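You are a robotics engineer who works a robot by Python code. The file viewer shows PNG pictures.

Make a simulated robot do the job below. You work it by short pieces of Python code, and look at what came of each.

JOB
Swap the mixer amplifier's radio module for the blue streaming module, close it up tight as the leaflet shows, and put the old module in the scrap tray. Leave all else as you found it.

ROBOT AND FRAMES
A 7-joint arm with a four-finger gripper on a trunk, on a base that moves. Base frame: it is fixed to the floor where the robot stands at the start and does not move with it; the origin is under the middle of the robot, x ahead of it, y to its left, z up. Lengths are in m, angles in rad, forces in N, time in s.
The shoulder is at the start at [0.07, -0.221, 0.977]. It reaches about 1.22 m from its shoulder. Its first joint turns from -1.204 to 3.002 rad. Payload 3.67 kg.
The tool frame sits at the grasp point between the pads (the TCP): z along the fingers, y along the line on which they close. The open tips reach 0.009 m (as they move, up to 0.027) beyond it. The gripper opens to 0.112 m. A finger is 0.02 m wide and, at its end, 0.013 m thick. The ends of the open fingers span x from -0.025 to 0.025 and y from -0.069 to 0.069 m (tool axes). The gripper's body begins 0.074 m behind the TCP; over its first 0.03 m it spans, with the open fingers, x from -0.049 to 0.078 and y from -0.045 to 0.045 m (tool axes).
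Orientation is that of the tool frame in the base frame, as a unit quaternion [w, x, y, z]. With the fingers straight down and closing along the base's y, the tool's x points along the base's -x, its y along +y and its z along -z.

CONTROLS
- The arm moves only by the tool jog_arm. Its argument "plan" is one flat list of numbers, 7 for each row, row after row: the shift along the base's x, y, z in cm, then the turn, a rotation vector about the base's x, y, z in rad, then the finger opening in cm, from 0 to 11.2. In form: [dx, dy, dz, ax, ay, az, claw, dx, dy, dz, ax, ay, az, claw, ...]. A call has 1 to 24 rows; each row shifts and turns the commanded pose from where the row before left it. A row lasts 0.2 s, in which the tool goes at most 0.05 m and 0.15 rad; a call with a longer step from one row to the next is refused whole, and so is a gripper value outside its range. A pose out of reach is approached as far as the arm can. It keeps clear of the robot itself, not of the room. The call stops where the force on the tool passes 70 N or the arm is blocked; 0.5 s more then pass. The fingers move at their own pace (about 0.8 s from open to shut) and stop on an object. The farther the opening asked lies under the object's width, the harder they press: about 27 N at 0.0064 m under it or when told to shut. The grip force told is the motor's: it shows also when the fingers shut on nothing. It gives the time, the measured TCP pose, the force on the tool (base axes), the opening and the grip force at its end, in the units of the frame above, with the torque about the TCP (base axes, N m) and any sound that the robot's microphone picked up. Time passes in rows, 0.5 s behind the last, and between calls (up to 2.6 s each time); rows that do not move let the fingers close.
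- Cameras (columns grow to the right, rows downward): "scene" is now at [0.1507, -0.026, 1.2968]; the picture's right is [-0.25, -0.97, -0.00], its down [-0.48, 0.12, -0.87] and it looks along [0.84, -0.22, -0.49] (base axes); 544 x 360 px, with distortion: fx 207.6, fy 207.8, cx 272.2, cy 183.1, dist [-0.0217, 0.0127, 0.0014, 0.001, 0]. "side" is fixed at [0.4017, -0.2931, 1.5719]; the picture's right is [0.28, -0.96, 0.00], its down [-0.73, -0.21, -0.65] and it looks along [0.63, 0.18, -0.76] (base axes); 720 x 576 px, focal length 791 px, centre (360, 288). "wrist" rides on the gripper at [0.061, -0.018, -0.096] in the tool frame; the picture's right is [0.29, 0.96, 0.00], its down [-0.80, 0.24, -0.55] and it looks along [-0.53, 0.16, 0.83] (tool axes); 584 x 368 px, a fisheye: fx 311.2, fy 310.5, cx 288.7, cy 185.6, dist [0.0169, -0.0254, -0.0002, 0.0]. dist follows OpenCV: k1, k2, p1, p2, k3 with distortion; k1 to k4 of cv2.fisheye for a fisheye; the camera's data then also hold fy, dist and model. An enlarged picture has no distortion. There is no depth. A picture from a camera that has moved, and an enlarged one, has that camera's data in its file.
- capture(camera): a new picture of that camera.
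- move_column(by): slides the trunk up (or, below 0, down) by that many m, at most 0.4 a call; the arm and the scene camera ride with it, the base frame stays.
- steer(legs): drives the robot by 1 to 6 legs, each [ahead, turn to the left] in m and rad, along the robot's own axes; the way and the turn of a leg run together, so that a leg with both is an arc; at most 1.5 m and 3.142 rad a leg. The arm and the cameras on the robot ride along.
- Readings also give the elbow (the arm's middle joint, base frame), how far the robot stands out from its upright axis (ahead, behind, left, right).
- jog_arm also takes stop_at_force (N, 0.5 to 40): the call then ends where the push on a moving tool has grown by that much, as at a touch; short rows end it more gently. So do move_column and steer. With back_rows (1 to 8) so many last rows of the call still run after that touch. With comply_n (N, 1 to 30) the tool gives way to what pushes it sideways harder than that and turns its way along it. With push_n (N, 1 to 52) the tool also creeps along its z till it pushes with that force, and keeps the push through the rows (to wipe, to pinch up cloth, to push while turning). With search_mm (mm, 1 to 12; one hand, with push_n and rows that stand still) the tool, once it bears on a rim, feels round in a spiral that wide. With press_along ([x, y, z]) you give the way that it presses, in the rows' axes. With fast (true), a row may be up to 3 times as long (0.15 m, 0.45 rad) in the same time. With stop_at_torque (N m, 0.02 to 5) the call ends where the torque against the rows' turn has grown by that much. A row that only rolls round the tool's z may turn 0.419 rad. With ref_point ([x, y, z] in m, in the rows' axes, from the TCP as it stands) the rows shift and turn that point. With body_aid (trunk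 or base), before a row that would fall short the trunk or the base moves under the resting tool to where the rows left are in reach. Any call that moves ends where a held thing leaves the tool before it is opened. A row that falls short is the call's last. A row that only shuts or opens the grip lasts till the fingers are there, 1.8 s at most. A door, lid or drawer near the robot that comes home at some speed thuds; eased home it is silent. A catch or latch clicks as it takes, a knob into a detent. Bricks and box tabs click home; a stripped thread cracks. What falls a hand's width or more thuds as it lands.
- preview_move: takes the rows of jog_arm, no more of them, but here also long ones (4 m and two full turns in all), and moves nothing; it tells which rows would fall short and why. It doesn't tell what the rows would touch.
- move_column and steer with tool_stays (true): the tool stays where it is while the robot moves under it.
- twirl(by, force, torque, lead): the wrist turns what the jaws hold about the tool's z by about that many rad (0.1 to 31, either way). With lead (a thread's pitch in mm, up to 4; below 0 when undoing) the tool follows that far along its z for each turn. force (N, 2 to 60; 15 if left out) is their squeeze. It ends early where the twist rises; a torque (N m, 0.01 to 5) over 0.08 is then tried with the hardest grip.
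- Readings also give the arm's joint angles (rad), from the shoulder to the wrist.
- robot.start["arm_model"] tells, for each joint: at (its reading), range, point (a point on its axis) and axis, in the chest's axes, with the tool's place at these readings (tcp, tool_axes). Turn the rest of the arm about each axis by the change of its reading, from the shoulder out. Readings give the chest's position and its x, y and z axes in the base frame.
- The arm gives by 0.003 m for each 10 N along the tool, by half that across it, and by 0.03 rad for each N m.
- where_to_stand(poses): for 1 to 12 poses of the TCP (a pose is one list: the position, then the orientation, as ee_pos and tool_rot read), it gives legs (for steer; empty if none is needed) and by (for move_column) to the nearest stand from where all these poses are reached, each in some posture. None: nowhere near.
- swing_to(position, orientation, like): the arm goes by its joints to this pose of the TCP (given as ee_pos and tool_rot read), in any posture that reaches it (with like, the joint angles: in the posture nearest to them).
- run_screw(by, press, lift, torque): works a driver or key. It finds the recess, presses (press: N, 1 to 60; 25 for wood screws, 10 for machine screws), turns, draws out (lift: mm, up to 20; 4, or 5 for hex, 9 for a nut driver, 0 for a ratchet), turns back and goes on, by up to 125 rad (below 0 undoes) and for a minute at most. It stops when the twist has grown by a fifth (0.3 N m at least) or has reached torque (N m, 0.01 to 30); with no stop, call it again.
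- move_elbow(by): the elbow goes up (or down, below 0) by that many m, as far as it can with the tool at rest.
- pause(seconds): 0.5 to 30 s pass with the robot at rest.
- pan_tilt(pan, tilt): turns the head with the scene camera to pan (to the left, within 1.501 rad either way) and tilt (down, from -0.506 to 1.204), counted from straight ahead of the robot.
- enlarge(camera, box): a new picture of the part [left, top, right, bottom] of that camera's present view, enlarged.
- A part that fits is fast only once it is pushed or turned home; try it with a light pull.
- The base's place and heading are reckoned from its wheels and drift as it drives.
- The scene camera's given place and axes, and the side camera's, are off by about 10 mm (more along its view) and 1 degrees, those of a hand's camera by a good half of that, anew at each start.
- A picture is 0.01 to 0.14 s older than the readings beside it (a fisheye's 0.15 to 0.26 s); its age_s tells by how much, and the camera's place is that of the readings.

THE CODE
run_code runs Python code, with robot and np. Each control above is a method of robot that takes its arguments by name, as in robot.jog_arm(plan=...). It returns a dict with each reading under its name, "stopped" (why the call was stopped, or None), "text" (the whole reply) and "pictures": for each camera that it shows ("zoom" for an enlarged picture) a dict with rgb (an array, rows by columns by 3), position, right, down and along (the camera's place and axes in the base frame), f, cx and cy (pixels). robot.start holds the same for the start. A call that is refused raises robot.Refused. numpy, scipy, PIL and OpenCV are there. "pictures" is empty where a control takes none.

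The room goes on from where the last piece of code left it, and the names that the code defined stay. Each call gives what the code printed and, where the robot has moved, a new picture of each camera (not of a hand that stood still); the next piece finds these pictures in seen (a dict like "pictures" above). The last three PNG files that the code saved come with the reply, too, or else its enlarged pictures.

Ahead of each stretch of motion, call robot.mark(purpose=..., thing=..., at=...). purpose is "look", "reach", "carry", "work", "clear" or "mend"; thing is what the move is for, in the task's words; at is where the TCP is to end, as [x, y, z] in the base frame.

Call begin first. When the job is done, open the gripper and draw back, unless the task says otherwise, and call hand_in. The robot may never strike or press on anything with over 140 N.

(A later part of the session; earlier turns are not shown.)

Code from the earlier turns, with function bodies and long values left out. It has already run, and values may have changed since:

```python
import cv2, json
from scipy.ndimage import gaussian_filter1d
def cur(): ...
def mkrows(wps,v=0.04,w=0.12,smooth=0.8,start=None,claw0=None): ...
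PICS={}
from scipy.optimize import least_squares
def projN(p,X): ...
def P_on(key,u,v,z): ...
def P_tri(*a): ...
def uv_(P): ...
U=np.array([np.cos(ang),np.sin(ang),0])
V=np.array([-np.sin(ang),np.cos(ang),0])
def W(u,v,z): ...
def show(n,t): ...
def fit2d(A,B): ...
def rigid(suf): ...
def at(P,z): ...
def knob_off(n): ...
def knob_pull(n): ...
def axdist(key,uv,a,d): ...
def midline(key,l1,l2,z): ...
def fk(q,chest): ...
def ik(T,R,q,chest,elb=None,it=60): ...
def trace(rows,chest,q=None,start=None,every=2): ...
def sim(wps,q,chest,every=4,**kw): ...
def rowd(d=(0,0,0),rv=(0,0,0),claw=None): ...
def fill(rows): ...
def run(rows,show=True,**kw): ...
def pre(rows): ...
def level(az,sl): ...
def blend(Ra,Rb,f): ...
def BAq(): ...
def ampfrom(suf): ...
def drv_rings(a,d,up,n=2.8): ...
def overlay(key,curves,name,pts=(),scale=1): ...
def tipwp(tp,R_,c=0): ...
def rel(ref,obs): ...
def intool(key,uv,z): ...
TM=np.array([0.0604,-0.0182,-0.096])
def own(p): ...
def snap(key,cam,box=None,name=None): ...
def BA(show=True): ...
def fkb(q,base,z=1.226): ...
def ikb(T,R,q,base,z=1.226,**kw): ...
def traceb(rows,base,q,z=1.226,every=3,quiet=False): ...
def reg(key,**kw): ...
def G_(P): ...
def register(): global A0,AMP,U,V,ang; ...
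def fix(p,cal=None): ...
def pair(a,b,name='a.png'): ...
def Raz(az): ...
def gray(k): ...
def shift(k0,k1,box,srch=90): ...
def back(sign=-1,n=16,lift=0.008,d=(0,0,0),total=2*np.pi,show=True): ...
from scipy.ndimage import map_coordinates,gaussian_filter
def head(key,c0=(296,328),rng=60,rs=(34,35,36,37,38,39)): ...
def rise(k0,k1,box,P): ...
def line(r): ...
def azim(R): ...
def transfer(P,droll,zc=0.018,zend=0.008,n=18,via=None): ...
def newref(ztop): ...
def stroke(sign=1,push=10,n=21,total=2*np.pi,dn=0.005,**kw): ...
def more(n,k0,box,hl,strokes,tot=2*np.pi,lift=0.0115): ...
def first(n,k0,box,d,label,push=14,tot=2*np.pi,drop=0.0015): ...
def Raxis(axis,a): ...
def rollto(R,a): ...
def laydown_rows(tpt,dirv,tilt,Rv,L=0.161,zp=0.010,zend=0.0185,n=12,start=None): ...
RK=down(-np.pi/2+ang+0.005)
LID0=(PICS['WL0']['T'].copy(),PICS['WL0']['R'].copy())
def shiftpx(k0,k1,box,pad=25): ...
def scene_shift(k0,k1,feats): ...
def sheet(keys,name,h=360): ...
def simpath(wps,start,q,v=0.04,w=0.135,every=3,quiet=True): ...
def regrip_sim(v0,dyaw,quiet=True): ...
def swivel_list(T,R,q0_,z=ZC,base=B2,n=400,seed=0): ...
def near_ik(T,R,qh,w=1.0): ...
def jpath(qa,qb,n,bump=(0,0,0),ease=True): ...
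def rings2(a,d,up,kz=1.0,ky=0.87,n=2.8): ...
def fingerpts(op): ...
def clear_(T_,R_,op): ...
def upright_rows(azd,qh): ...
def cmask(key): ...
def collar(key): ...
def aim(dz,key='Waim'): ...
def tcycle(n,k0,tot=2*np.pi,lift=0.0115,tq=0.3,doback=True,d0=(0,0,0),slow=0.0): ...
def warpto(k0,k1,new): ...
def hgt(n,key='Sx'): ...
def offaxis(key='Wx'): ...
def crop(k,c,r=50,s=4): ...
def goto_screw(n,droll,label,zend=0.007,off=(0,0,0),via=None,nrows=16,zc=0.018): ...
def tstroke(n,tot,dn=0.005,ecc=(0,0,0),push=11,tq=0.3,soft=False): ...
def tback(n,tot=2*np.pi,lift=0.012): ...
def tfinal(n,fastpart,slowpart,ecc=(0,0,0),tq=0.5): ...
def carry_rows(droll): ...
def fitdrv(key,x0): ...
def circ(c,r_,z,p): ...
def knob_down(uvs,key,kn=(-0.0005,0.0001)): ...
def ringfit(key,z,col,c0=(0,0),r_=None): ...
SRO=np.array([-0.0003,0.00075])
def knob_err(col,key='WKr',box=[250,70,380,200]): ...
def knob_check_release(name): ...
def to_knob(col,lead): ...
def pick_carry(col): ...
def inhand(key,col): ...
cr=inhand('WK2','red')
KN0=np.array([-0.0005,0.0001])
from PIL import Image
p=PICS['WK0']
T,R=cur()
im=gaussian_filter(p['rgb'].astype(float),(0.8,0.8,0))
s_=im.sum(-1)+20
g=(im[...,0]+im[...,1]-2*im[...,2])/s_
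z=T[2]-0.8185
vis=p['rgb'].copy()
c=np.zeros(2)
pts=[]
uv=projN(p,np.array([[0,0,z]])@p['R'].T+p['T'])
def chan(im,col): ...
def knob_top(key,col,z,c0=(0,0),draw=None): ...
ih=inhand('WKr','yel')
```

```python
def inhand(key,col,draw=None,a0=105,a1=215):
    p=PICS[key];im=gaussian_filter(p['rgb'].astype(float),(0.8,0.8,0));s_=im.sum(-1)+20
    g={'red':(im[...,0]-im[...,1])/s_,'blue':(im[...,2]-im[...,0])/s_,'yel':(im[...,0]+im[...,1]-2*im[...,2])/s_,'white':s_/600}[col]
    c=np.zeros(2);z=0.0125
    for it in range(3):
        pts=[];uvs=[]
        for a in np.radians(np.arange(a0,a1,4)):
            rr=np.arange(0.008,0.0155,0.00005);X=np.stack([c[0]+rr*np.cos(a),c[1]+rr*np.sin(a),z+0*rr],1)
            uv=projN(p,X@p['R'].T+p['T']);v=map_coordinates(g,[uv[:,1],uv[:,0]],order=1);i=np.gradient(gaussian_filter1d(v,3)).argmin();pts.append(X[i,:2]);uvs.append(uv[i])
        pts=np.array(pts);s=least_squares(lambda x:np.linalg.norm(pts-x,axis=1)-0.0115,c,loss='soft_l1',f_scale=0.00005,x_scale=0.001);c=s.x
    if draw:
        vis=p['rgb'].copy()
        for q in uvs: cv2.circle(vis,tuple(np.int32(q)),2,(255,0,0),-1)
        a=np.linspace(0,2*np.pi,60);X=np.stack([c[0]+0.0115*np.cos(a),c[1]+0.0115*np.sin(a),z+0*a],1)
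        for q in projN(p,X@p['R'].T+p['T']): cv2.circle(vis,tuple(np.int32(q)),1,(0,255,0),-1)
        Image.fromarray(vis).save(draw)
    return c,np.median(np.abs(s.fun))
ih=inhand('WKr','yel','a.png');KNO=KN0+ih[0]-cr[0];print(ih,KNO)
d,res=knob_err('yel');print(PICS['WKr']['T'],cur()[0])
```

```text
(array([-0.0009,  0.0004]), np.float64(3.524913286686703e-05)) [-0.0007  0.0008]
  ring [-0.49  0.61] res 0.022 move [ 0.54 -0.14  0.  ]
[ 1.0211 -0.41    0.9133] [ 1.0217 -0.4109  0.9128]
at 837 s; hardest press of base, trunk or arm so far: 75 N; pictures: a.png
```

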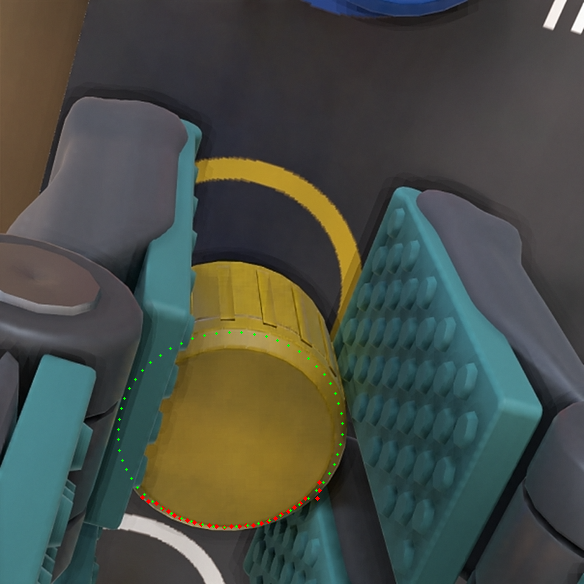

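```python
def inhand3(key,col,draw=None,a0=80,a1=215,z0=0.0115,rad=0.0115):
    p=PICS[key];im=gaussian_filter(p['rgb'].astype(float),(0.8,0.8,0));s_=im.sum(-1)+20
    g={'red':(im[...,0]-im[...,1])/s_,'blue':(im[...,2]-im[...,0])/s_,'yel':(im[...,0]+im[...,1]-2*im[...,2])/s_,'white':s_/600}[col]
    c=np.zeros(2);z=0.0125
    for it in range(3):
        pts=[];uvs=[]
        for a in np.radians(np.arange(a0,a1,3)):
            rr=np.arange(0.008,0.0155,0.00005) if it==0 else np.arange(0.010,0.0132,0.00005)
            X=np.stack([c[0]+rr*np.cos(a),c[1]+rr*np.sin(a),z+0*rr],1)
            uv=projN(p,X@p['R'].T+p['T']);v=map_coordinates(g,[uv[:,1],uv[:,0]],order=1);i=np.gradient(gaussian_filter1d(v,3)).argmin();pts.append(X[i,:2]);uvs.append(uv[i])
        pts=np.array(pts);s=least_squares(lambda x:np.linalg.norm(pts-x[:2],axis=1)-x[2],[c[0],c[1],rad],loss='soft_l1',f_scale=0.00005,x_scale=0.001);c=s.x[:2]
    if draw:
        vis=p['rgb'].copy()
        for q in uvs: cv2.circle(vis,tuple(np.int32(q)),2,(255,0,255),-1)
        a=np.linspace(0,2*np.pi,60);X=np.stack([c[0]+s.x[2]*np.cos(a),c[1]+s.x[2]*np.sin(a),z+0*a],1)
        for q in projN(p,X@p['R'].T+p['T']): cv2.circle(vis,tuple(np.int32(q)),1,(0,255,0),-1)
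        Image.fromarray(vis).save(draw)
    return np.round(s.x*1000,2),round(np.median(np.abs(s.fun))*1000,3)
print('yel',inhand3('WKr','yel','a.png'))
for k in ['WK1','WK1b','WK2','WKs']:
    try: print(k,PICS[k]['T'],inhand3(k,'red'),inhand(k,'red'),inhand3(k,'blue'))
    except Exception as e: print(k,e)
print(TM)
w=[cv2.resize(PICS[k]['rgb'],(400,400)) for k in ['WK1','WK1b','WK2','WKs']]
Image.fromarray(np.vstack([np.hstack(w[:2]),np.hstack(w[2:])])).save('b.png')
```

```text
yel (array([-0.45,  0.17, 11.96]), np.float64(0.096))
WK1 [ 1.0349 -0.3118  0.9479] (array([ 5.69, -2.44, 11.49]), np.float64(0.644)) (array([ 0.0019, -0.0003]), np.float64(0.0007181718227150056)) (array([ 7.46, -2.26, 12.74]), np.float64(0.882))
WK1b [ 1.0349 -0.3118  0.9479] (array([-1.62,  0.01, 10.62]), np.float64(0.027)) (array([-0.0007, -0.0004]), np.float64(8.264685214901934e-05)) (array([-1.46, -0.17, 10.3 ]), np.float64(0.027))
WK2 [ 1.0392 -0.3086  0.9126] (array([-1.62, -0.  , 10.62]), np.float64(0.024)) (array([-0.0007, -0.0003]), np.float64(8.558752354013814e-05)) (array([-1.53, -0.07, 10.21]), np.float64(0.023))
WKs [ 1.0302 -0.36    0.8958] (array([-5.81,  2.29,  9.35]), np.float64(0.706)) (array([-0.0032,  0.0017]), np.float64(0.0007460173525999057)) (array([-2.82,  0.63, 11.84]), np.float64(0.064))
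[ 0.0604 -0.0182 -0.096 ]
at 837 s; hardest press of base, trunk or arm so far: 75 N; pictures: a.png, b.png
```

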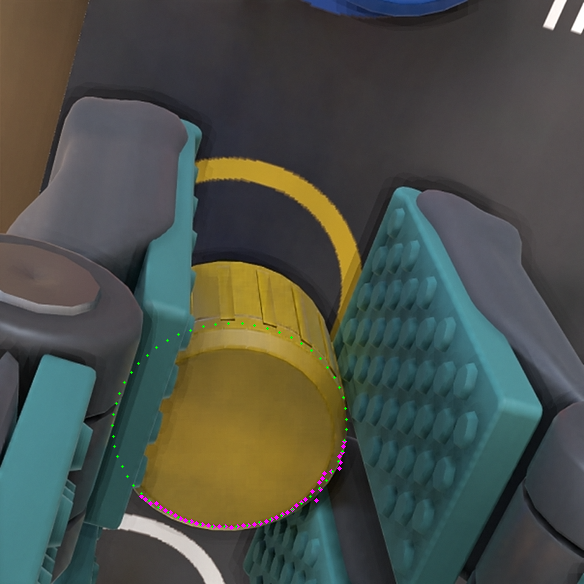

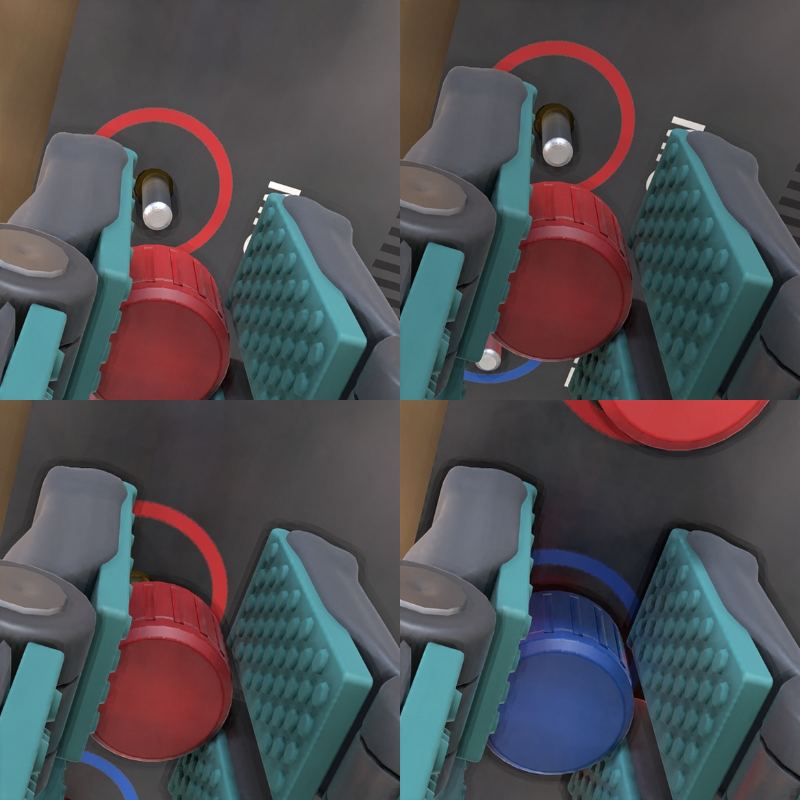

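```python
pb=PICS['WKs'];zb=0.896-0.866
c,res=ringfit('WKs',zb,'blue',c0=(-0.002,0),r_=0.0172);c,res=ringfit('WKs',zb,'blue',c0=c,r_=0.0172);print('blue ring',c*1000,res*1000,'shaft',(c+SRO)*1000)
def unbias(c,z,z0=0.0125): 
    k=(z-TM[2])/(z0-TM[2]);return TM[:2]+(np.array(c)-TM[:2])*k
cb=inhand('WKs','blue')[0];cy=inhand('WKr','yel')[0]
print('blue app',cb*1000,'yel app',cy*1000,'red app',cr[0]*1000)
for zy in (0.0125,0.011,0.010): print(zy,(unbias(cy,zy)-cb+c+SRO)*1000)
```

```text
blue ring [-1.8763 -0.9227] 0.07543763584483623 shaft [-2.1763 -0.1727]
blue app [-3.1879  0.7475] yel app [-0.9121  0.3639] red app [-0.7066 -0.3476]
0.0125 [ 0.0996 -0.5563]
0.011 [ 0.9472 -0.813 ]
0.01 [ 1.5123 -0.9841]
at 837 s; hardest press of base, trunk or arm so far: 75 N; pictures: none, as the robot has not moved
```

```python
KNO=np.array([0.0004,0.0])
d,res=knob_err('yel')
T,R=cur();robot.mark(purpose='work',thing='yellow knob',at=list(at(T+d,0.895)))
r=run([rowd(d+[0,0,-0.0015]),rowd([0,0,-0.001])]+[rowd([0,0,-0.002])]*14,stop_at_force=22,show=False);print(line(r));print(r['text'][:600])
snap('WKs_y','wrist',[250,70,380,200],'a.png');snap('SK6','side',[470,220,710,412],'b.png')
```

```text
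ring [-0.49  0.63] res 0.015 move [ 1.24 -1.34  0.  ]
t=841.0 z=0.8976 F=[-1.2, 1.1, 4.9] M=[-0.06, 0.06, -0.06] op=0.0215 j7=0.918 elbv=0.08 ['heard: snap', "stopped in row 16: the force on the tool changed by as much as was asked; the commanded pose now lies on the row's line, as far along as the tool got"]
clock: 841.0
ee_pos: [1.024, -0.4119, 0.8976]
tool_rot: [0.003, 0.744, 0.668, -0.002]
wrist_force: [-1.2, 1.1, 4.9]
torque: [-0.06, 0.06, -0.06]
opening: 0.0215
grasp_force: 26.5
joint angles: [2.002, 0.401, -0.213, 1.377, 0.054, -0.586, 0.918]
elbow: [0.8054, -0.2097, 1.4983]
joints allow a turn about the tool's z of: [2.618, -4.538]
trunk travel left (down, up): [-0.779, 0.061]
robot x, y, heading: [0.424, 0.3456, -0.267]
stands out: [0.848, 0.28, 0.3, 0.637]
chest position: [0.4217, 0.3456, 1.3299]
chest axes: [[0.965, -0.2621, 0.0002], [0.2621, 0.965, 0.0002], [-0.0003, -0.0001, 1.0]]
head
at 841 s; hardest press of base, trunk or arm so far: 75 N; pictures: scene, wrist, side, a.png, b.png
```

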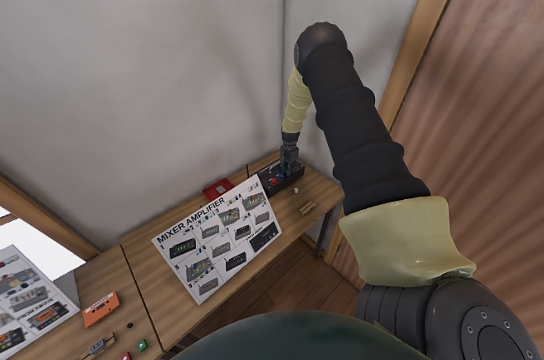

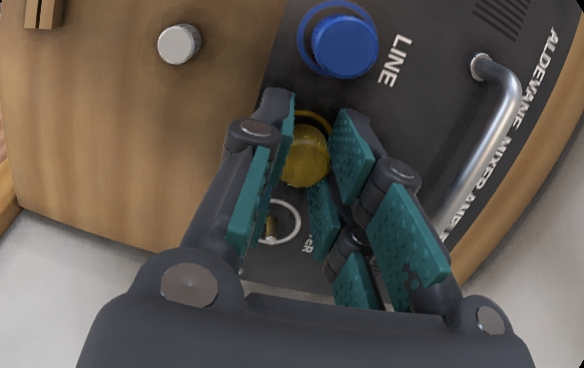

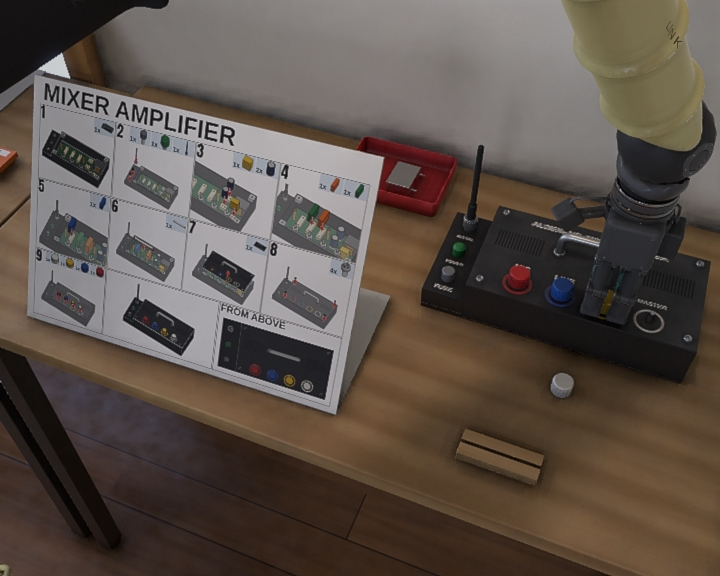

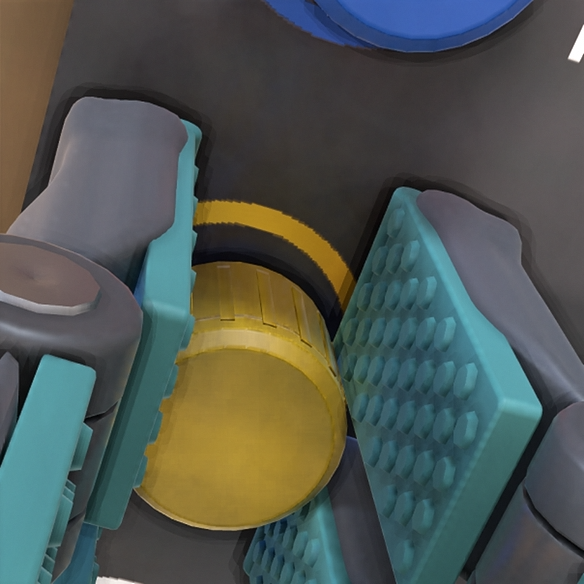

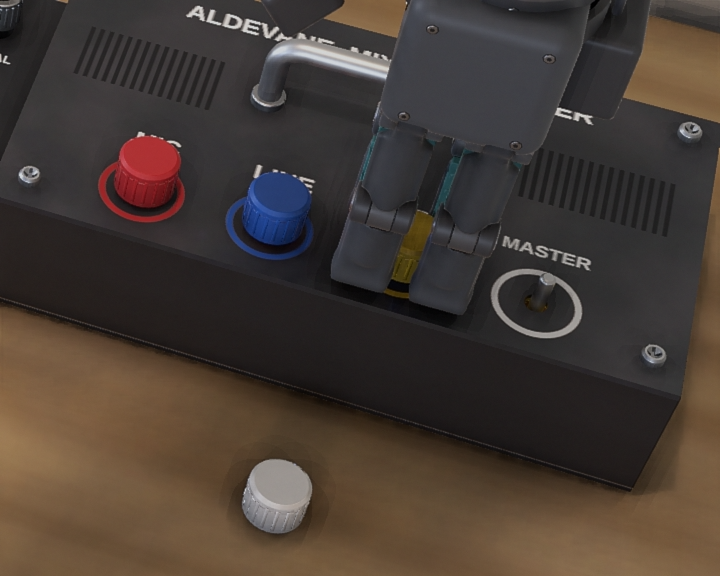

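```python
T,R=cur();robot.mark(purpose='work',thing='yellow knob',at=list(T))
lead=knob_check_release('yellow knob'); r=to_knob('white',lead)
p=PICS['WK0'];T,R=cur();print(T,p['T'])
print(knob_top('WK0','white',T[2]-0.8185,draw='a.png'));print(knob_top('WK0','white',p['T'][2]-0.8185))
```

```text
pull t=841.7 z=0.8976 F=[1.2, 0.5, -5.1] M=[-0.02, -0.04, 0.02] op=0.0215 j7=0.918 elbv=0.08 []
t=844.2 z=0.8634 F=[0.3, 0.7, 0.8] M=[0.0, -0.01, 0.01] op=0.0357 j7=0.874 elbv=0.07 []
[ 0.94   -0.379   0.8634] [ 0.942  -0.3791  0.8639]
(array([-0.0005,  0.003 ,  0.0121]), np.float64(8.924172763810113e-05))
(array([-0.0006,  0.003 ,  0.0122]), np.float64(7.210495662200202e-05))
at 844 s; hardest press of base, trunk or arm so far: 75 N; pictures: scene, wrist, side, a.png
```

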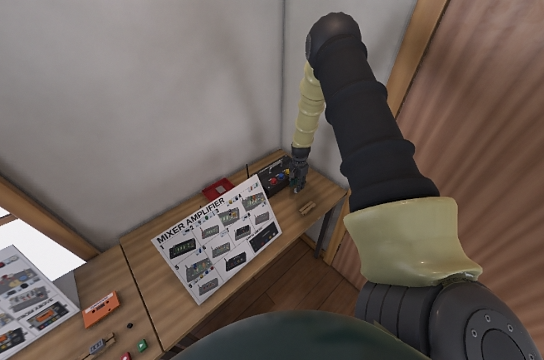

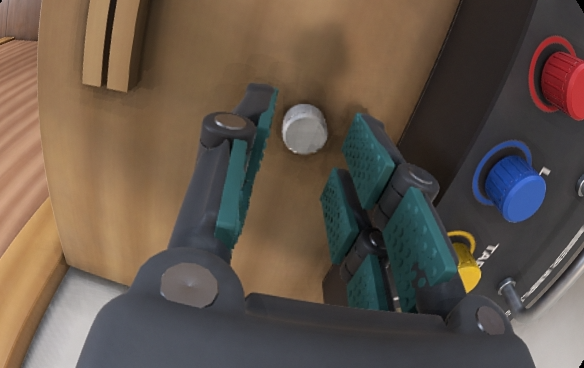

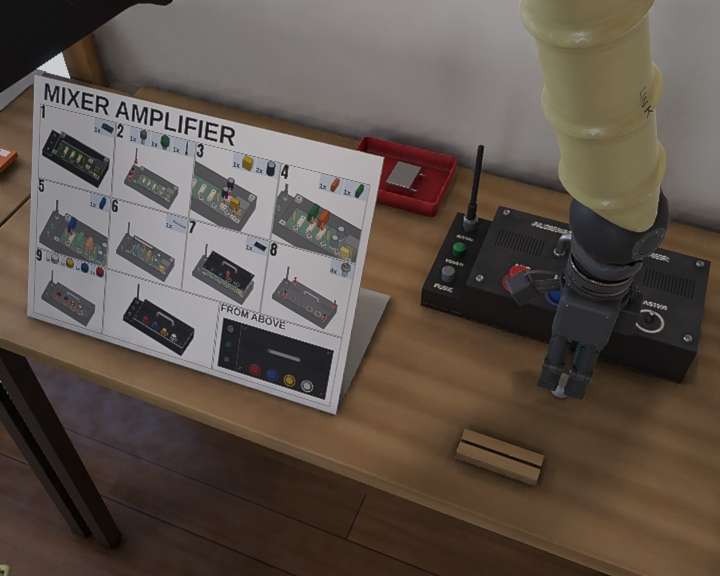

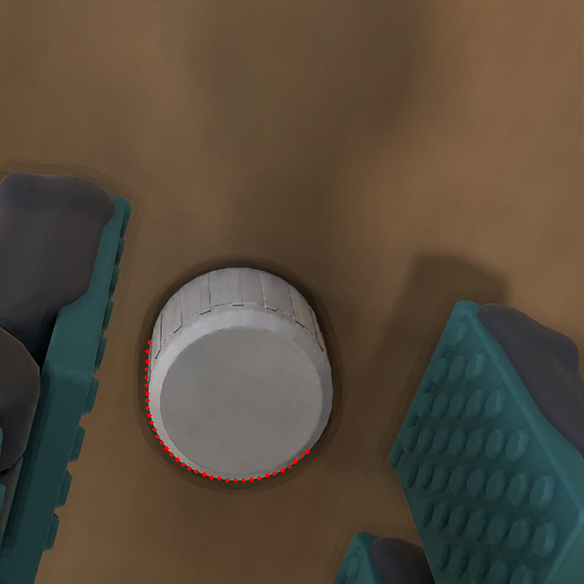

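```python
KNO=KN0.copy()
d,res=pick_carry('white')
ih=inhand('WKr','white','a.png');print(ih,inhand3('WKr','white'))
print(PICS['WKr']['T'],cur()[0])
snap('SK7','side',[480,220,720,412],'b.png')
```

```text
knob [-0.5  3.  12.1] 8.924172763810113e-05
t=845.7 z=0.8282 F=[0.3, -0.3, -0.1] M=[-0.03, -0.01, 0.04] op=0.0215 j7=0.869 elbv=0.06 []
t=847.9 z=0.9136 F=[0.4, -0.2, -0.3] M=[-0.01, -0.02, -0.01] op=0.0215 j7=0.867 elbv=0.06 []
  ring [1.47 0.3 ] res 0.04 move [1.13 1.55 0.  ]
(array([-0.0019,  0.0001]), np.float64(7.220451660949496e-05)) (array([-1.19,  0.15, 12.13]), np.float64(0.016))
[ 1.017  -0.4639  0.9138] [ 1.0155 -0.4631  0.9136]
at 848 s; hardest press of base, trunk or arm so far: 75 N; pictures: scene, wrist, side, a.png, b.png
```

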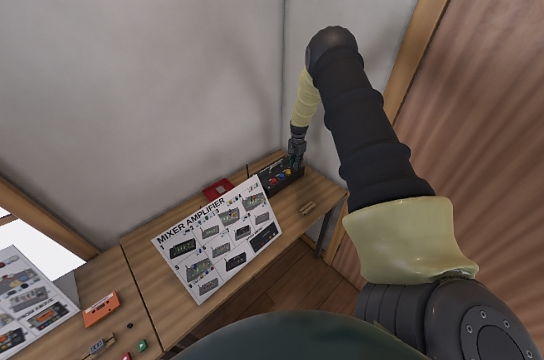

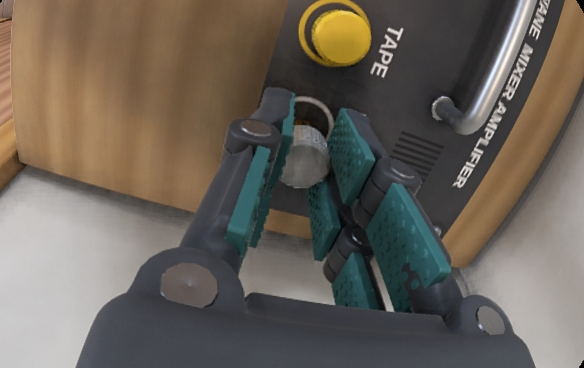

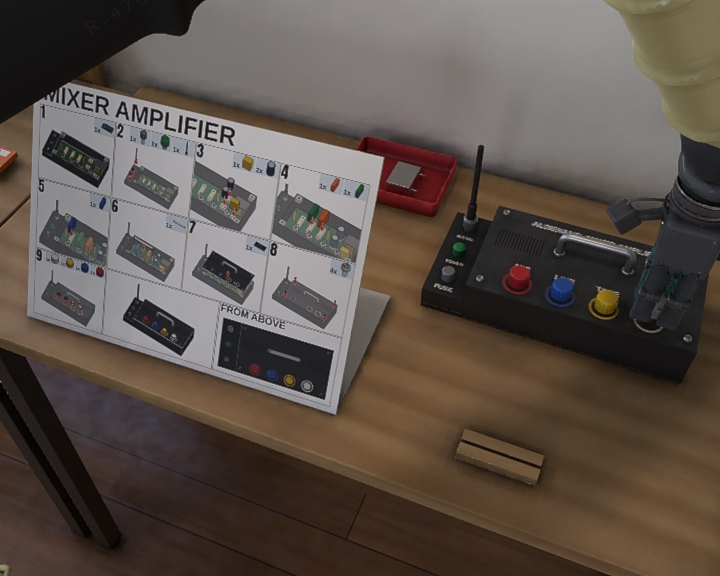

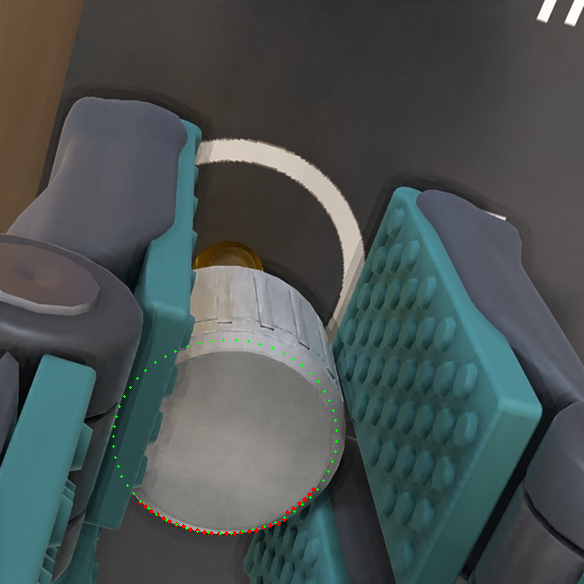

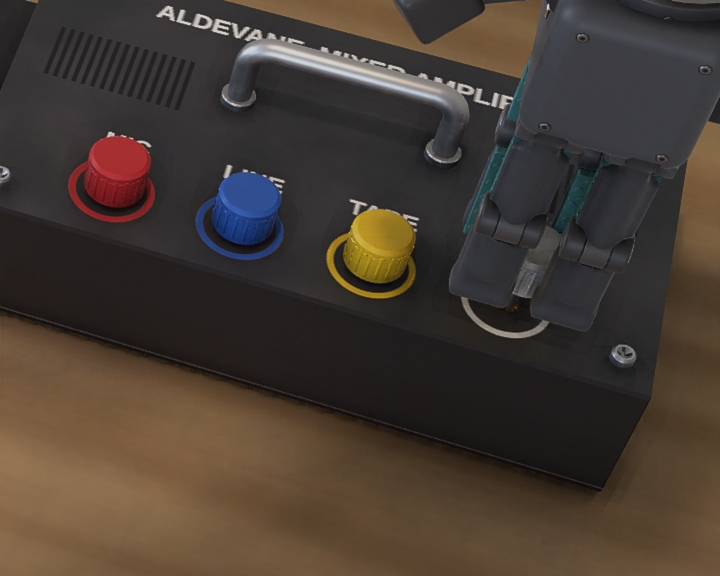

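```python
zy=(0.8976+PICS['WKs_y']['T'][2])/2-0.866
c,res=ringfit('WKs_y',zy,'yel',r_=0.0172);c,res=ringfit('WKs_y',zy,'yel',c0=c,r_=0.0172);print('yel ring',c*1000,res*1000,'shaft',(c+SRO)*1000,PICS['WKs_y']['T'])
print(inhand3('WKs_y','yel'),inhand('WKs_y','yel'))
```

```text
yel ring [-0.4257 -0.8652] 0.06389404542390606 shaft [-0.7257 -0.1152] [ 1.0229 -0.4131  0.8972]
(array([-0.32,  0.05, 12.24]), np.float64(0.108)) (array([-0.0012,  0.0002]), np.float64(0.00025341574376383166))
at 848 s; hardest press of base, trunk or arm so far: 75 N; pictures: none, as the robot has not moved
```

```python
KNO=np.array([-0.0012,0.0])
d,res=knob_err('white')
T,R=cur();robot.mark(purpose='work',thing='white knob',at=list(at(T+d,0.896)))
r=run([rowd(d+[0,0,-0.0015]),rowd([0,0,-0.001])]+[rowd([0,0,-0.002])]*14,stop_at_force=22,show=False);print(line(r))
snap('WKs_w','wrist',[250,70,380,200],'a.png');snap('SK8','side',[480,220,720,412],'b.png')
```

```text
ring [1.47 0.3 ] res 0.04 move [1.31 2.23 0.  ]
t=851.7 z=0.8964 F=[-4.6, -0.7, 3.9] M=[0.02, 0.01, -0.01] op=0.0215 j7=0.867 elbv=0.06 ['heard: snap', "stopped in row 16: the force on the tool changed by as much as was asked; the commanded pose now lies on the row's line, as far along as the tool got"]
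at 852 s; hardest press of base, trunk or arm so far: 75 N; pictures: scene, wrist, side, a.png, b.png
```

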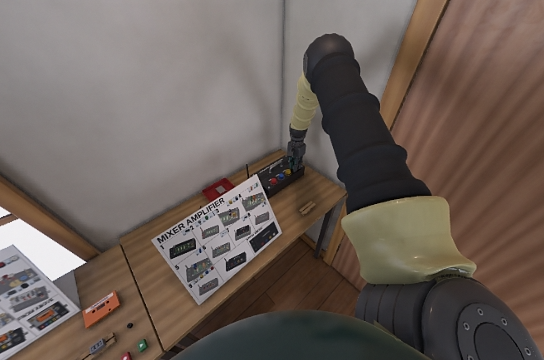

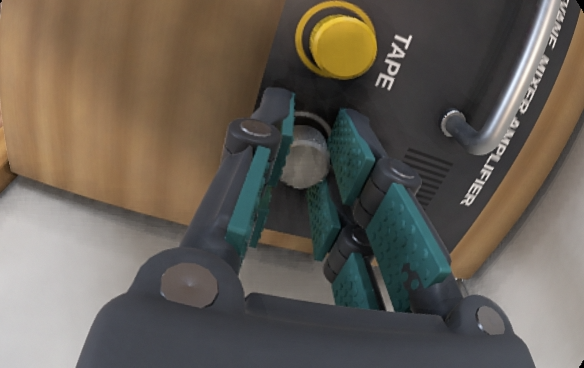

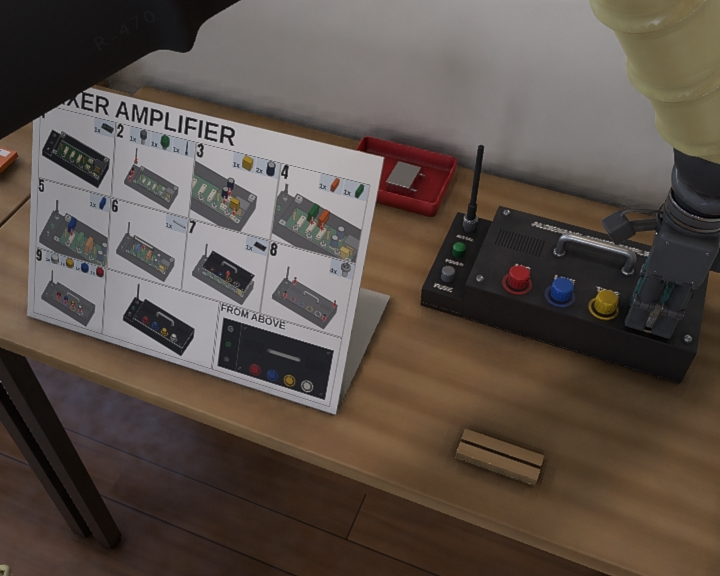

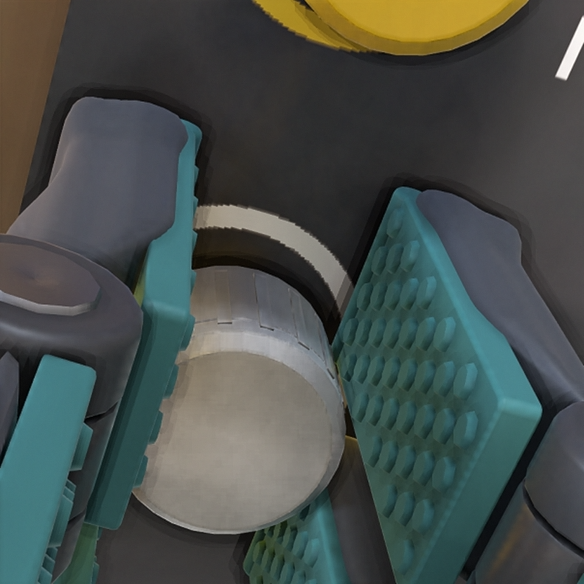

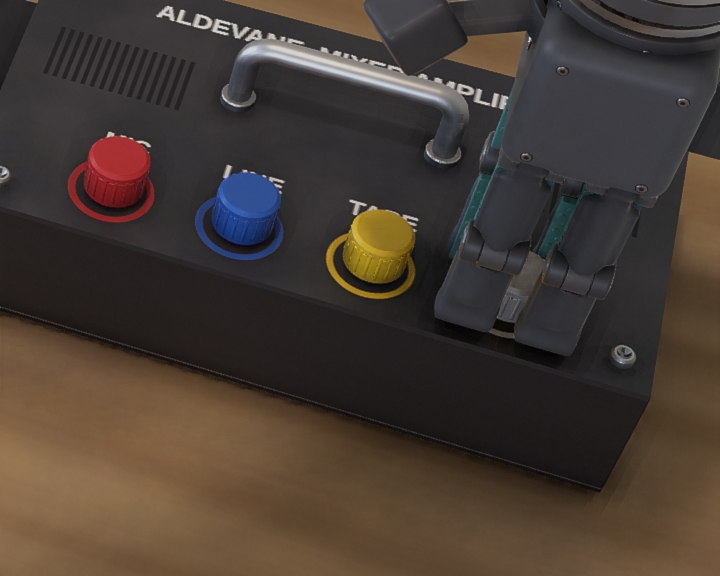

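```python
T,R=cur();robot.mark(purpose='work',thing='white knob',at=list(T))
lead=knob_check_release('white knob')
T,R=cur();S=T+[0,0,0.007];tgt=LID0[0].copy()
rows=lead+mkrows([(S+[0,0,0.036],RK,3.4),(at(tgt,0.955)-0.015*U-0.015*V,RK,3.4),(at(tgt,0.945),RK,3.4),(at(tgt,0.925),RK,3.4)],v=0.036,smooth=0.6,start=(S,R),claw0=3.4)
T_=T.copy()
for rw in rows:
    T_=T_+np.array(rw[:3])/100;print(np.round(uv_(T_),4))
r=run(rows[:2],show=False)
robot.mark(purpose='reach',thing='mixer amplifier (lid handle)',at=list(tgt))
r=run(rows[2:],show=False);print(line(r),uv_(cur()[0]))
snap('WH9','wrist',[200,40,440,260],'a.png');snap('SK9','side',[480,200,720,392],'b.png')
```

```text
pull t=852.3 z=0.8965 F=[-0.3, -2.4, -4.3] M=[-0.08, -0.1, -0.01] op=0.0215 j7=0.866 elbv=0.06 []
[ 0.0167 -0.1455  0.8955]
[ 0.0167 -0.1455  0.9035]
[ 0.018 -0.144  0.918]
[ 0.0271 -0.1333  0.9388]
[ 0.0453 -0.1117  0.9476]
[ 0.0652 -0.0888  0.9496]
[ 0.0799 -0.0729  0.9369]
[ 0.084  -0.0687  0.925 ]
t=855.0 z=0.9275 F=[0.6, 0.0, 0.4] M=[0.01, 0.04, 0.0] op=0.0344 j7=0.97 elbv=0.12 [] [ 0.0842 -0.0692  0.9275]
at 855 s; hardest press of base, trunk or arm so far: 75 N; pictures: scene, wrist, side, a.png, b.png
```

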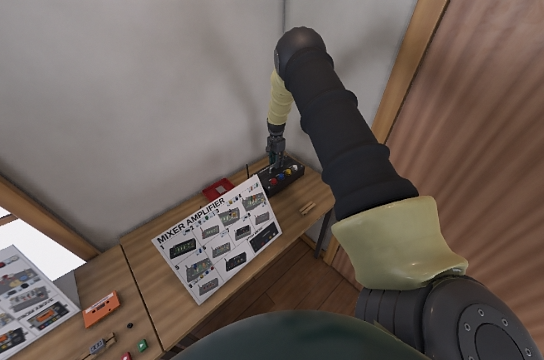

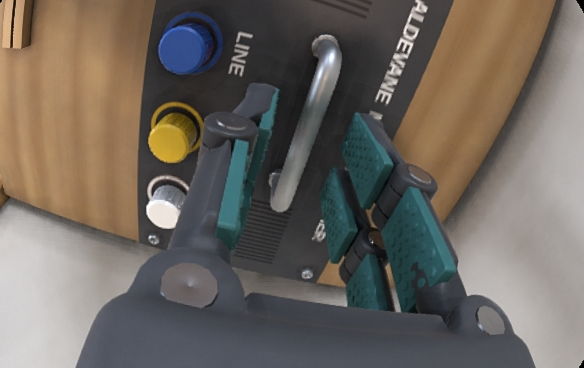

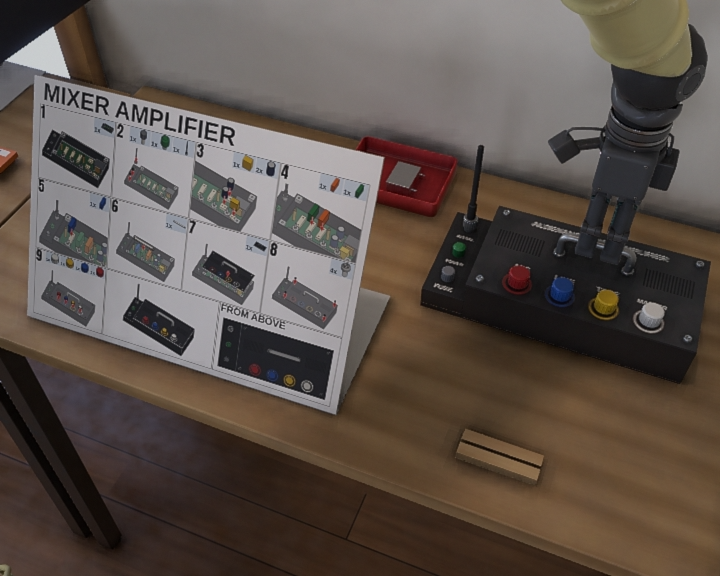

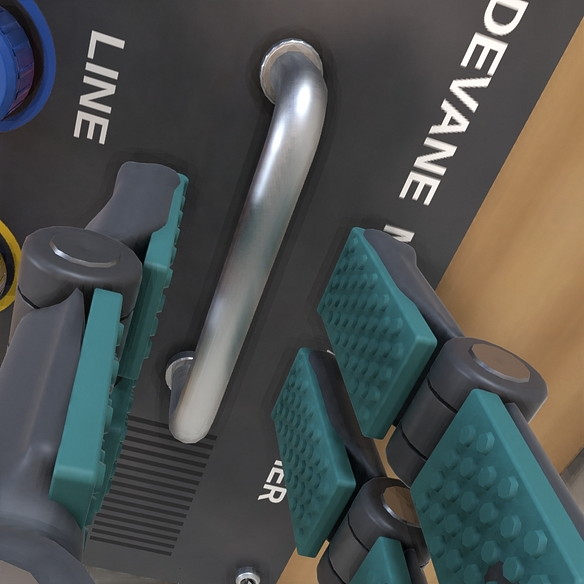

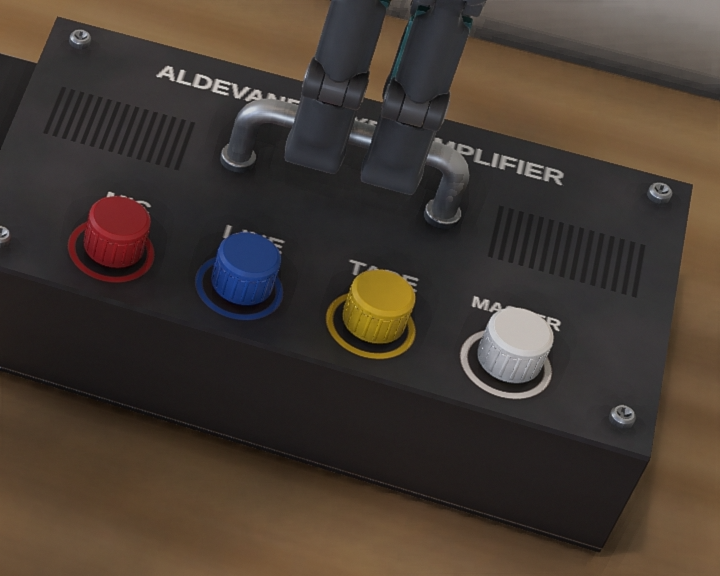

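```python
T,R=cur();dz=LID0[0][2]-0.925
r=run([rowd([0,0,dz*0.6],claw=3.0),rowd([0,0,dz*0.4]),rowd(claw=0),rowd()],show=False);print(line(r),uv_(cur()[0]))
assert 0.006<r['opening']<0.013 and not r['stopped']
T,R=cur();robot.mark(purpose='carry',thing='mixer amplifier',at=list(T-0.056*V))
w=np.array([0.4,0.8,1,1,1,1,1,1,0.8,0.4]);w/=w.sum()
r=run([rowd(-0.056*V*x) for x in w],stop_at_force=30,show=False);print(line(r),uv_(cur()[0]))
snap('SE0','side',[0,0,720,576])
Image.fromarray(np.uint8(0.5*PICS['S0']['rgb']+0.5*PICS['SE0']['rgb'])).save('a.png');Image.fromarray(PICS['S0']['rgb']).save('b.png')
```

```text
t=856.7 z=0.9072 F=[-3.3, 3.3, -0.3] M=[0.17, 0.01, 0.22] op=0.0091 j7=0.967 elbv=0.12 [] [ 0.0833 -0.0703  0.9072]
t=859.6 z=0.9063 F=[5.2, 14.1, -1.1] M=[0.47, -0.07, -0.1] op=0.0091 j7=0.929 elbv=0.09 [] [ 0.0848 -0.1186  0.9063]
at 860 s; hardest press of base, trunk or arm so far: 75 N; pictures: scene, wrist, side, a.png, b.png
```

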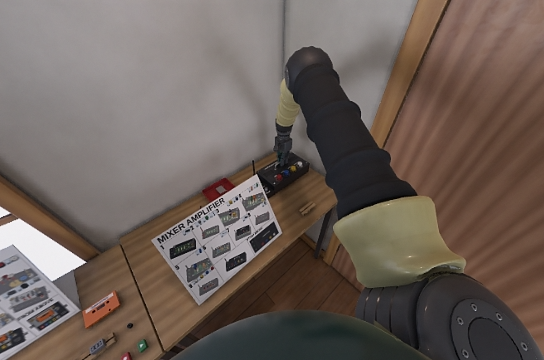

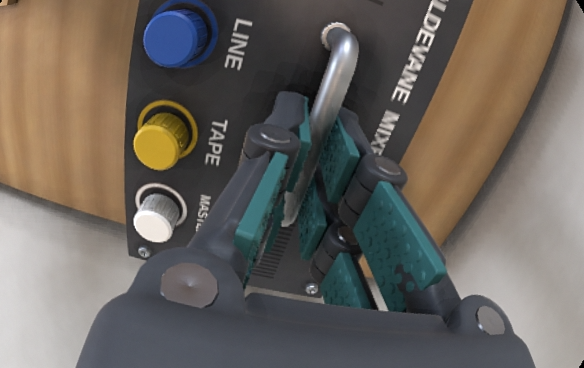

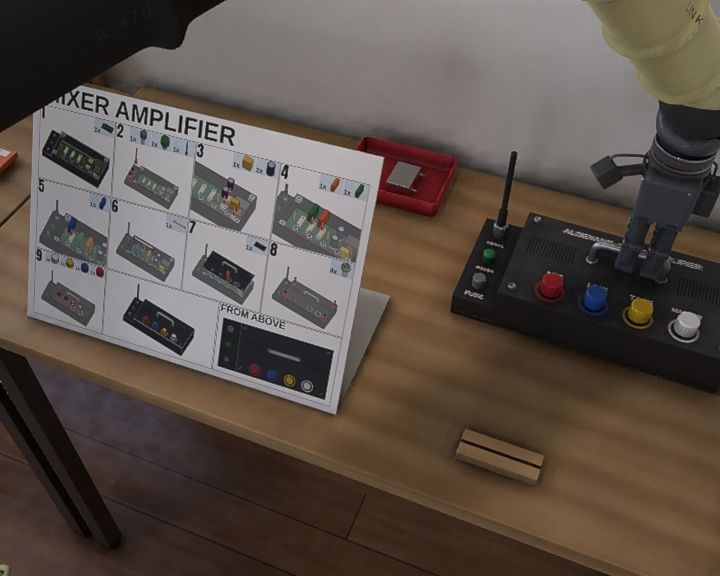

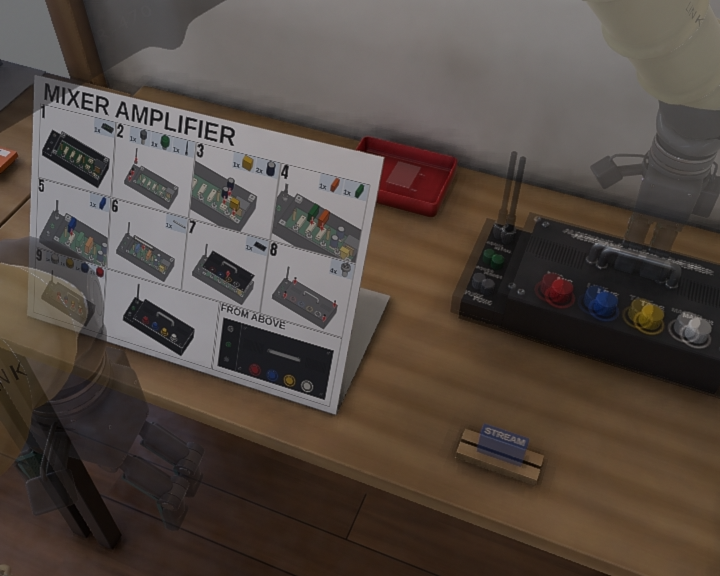

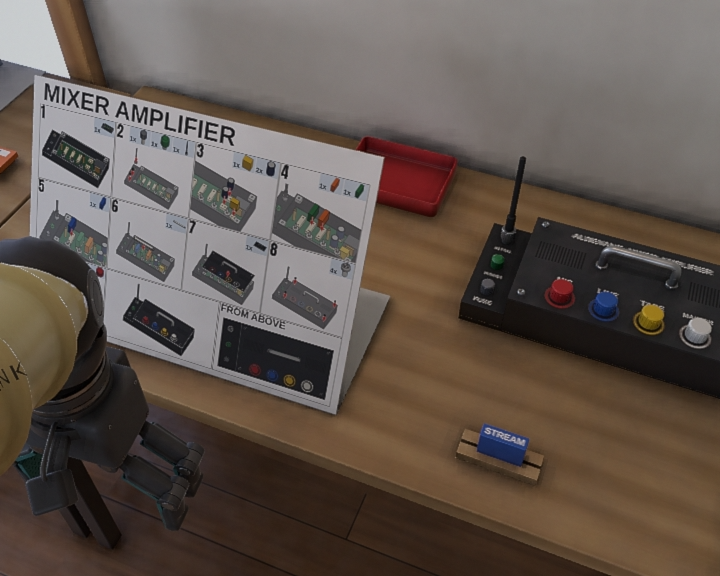

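```python
dv=-0.0135*V-0.003*U
T,R=cur();robot.mark(purpose='carry',thing='mixer amplifier',at=list(T+dv))
r=run([rowd(dv*0.35),rowd(dv*0.4),rowd(dv*0.25)],stop_at_force=20,show=False);print(line(r),uv_(cur()[0]))
snap('SE1','side',[0,0,720,576])
Image.fromarray(np.uint8(0.5*PICS['S0']['rgb']+0.5*PICS['SE1']['rgb'])).save('a.png')
```

```text
t=860.7 z=0.9064 F=[5.3, 14.9, 0.1] M=[0.41, -0.08, -0.34] op=0.0091 j7=0.92 elbv=0.08 [] [ 0.0828 -0.1306  0.9064]
at 861 s; hardest press of base, trunk or arm so far: 75 N; pictures: scene, wrist, side, a.png
```

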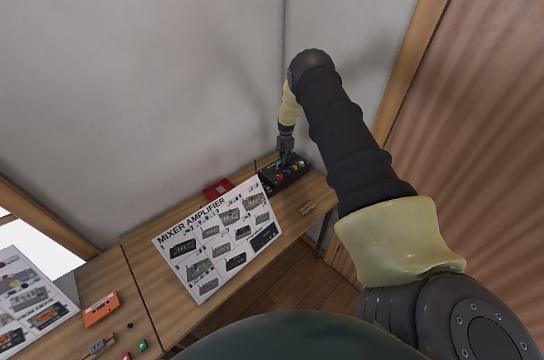

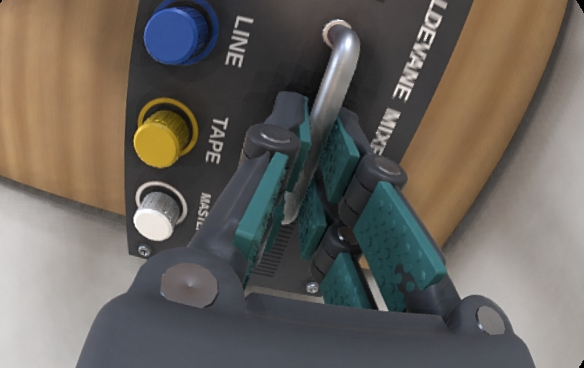

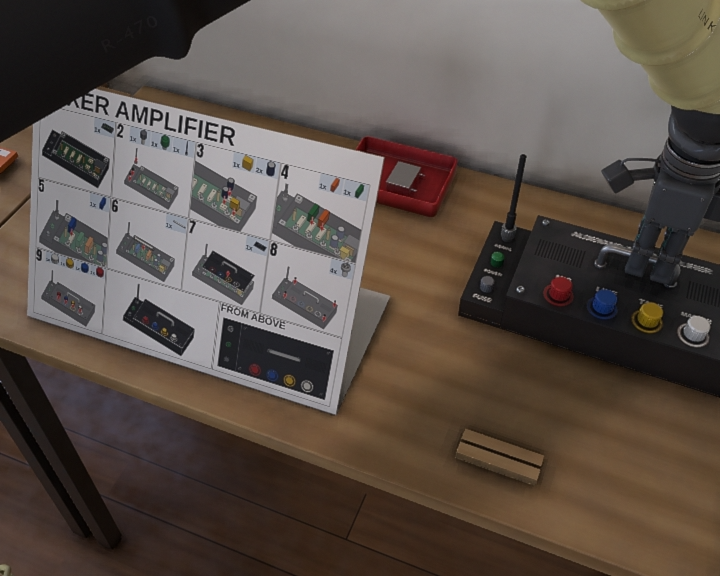

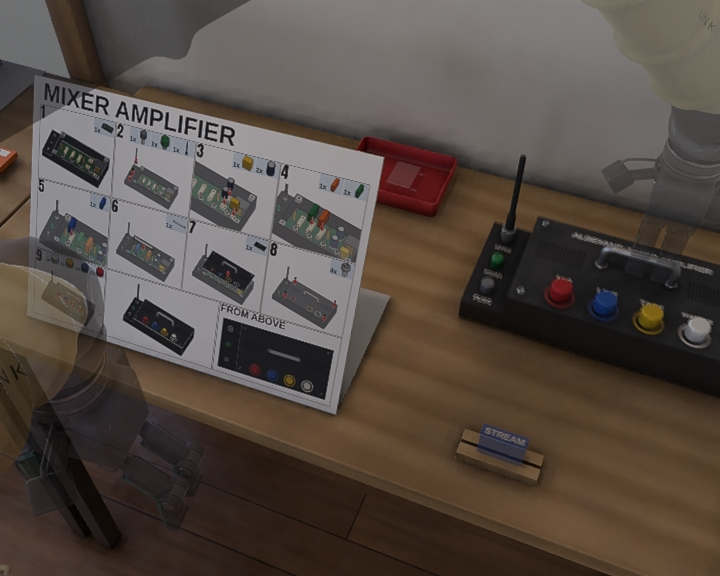

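```python
T,R=cur();end=W(-0.06,-0.07,1.06)
robot.mark(purpose='clear',thing='mixer amplifier',at=list(end))
lead=[rowd(0.006*V,claw=3.4),rowd([0,0,0.012])]
S=T+[0,0,0.012]
rows=lead+mkrows([(S+[0,0,0.05],RK,3.6),(W(0.03,-0.105,1.02),RK,7),(end,RK,9)],v=0.04,start=(S,R),claw0=3.4)
t=pre(rows)
r=run(rows,show=False);print(line(r),uv_(cur()[0]))
snap('SE2','side',[440,140,720,364],'a.png')
snap('SE3','side',[330,110,490,238],'b.png')
```

```text
every row is in reach
t=863.0 z=1.0604 F=[0.3, 0.9, -1.0] M=[-0.02, 0.01, -0.01] op=0.0898 j7=0.874 elbv=0.13 [] [-0.0613 -0.0695  1.0604]
at 863 s; hardest press of base, trunk or arm so far: 75 N; pictures: scene, wrist, side, a.png, b.png
```

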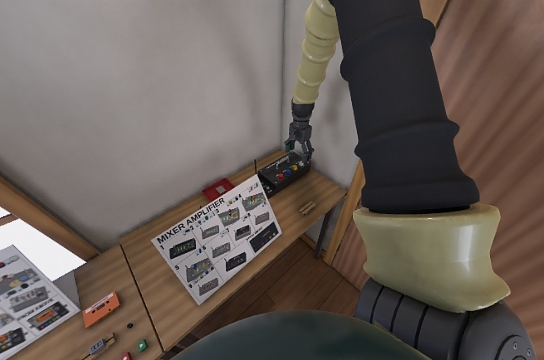

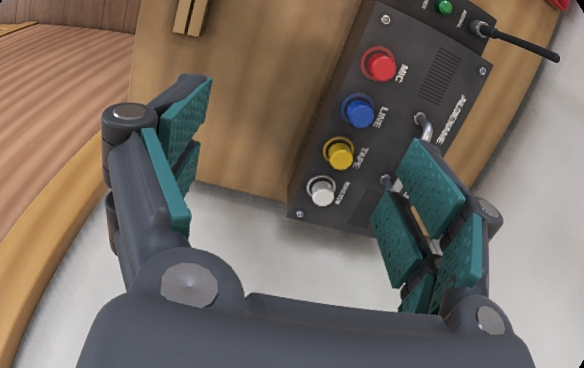

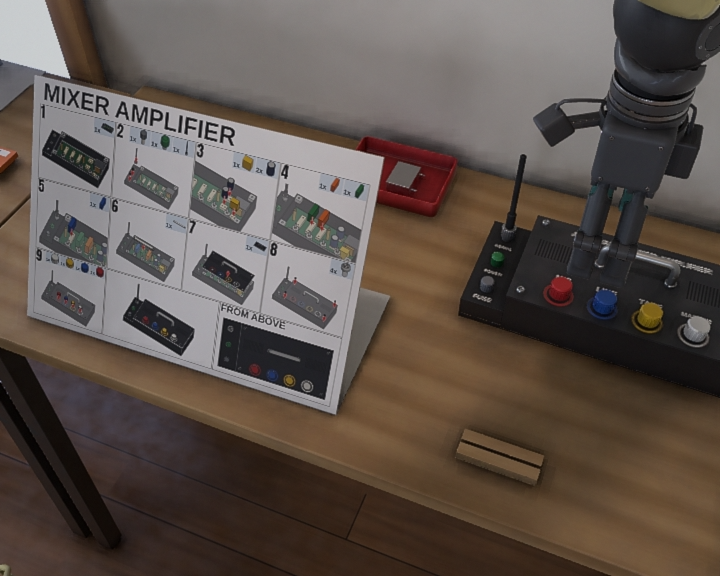

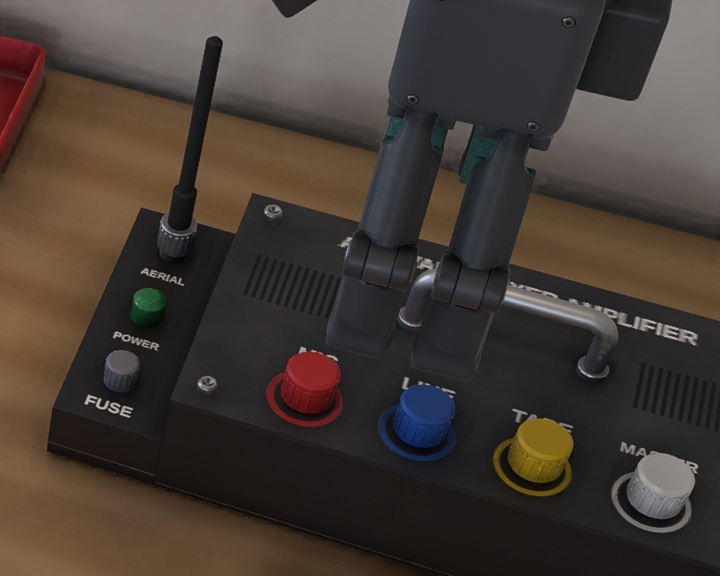

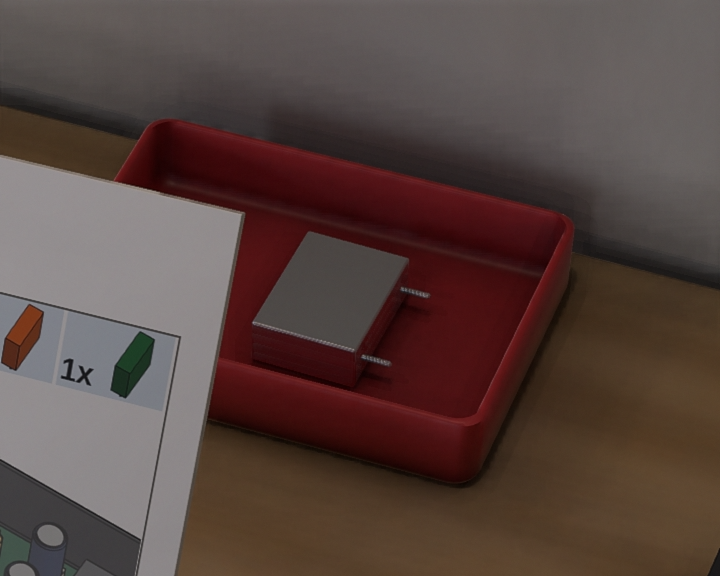

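```python
warpto('S5','SE2','wE')
a=PICS['wE']['rgb'];b=PICS['SE2']['rgb']
Image.fromarray(np.vstack([a[180:576],b[180:576]])).save('a.png')
snap('CE','scene',[0,170,350,360],'b.png')
snap('SE4','side',[20,70,400,420],'c.png')
```

```text
at 863 s; hardest press of base, trunk or arm so far: 75 N; pictures: a.png, b.png, c.png
```

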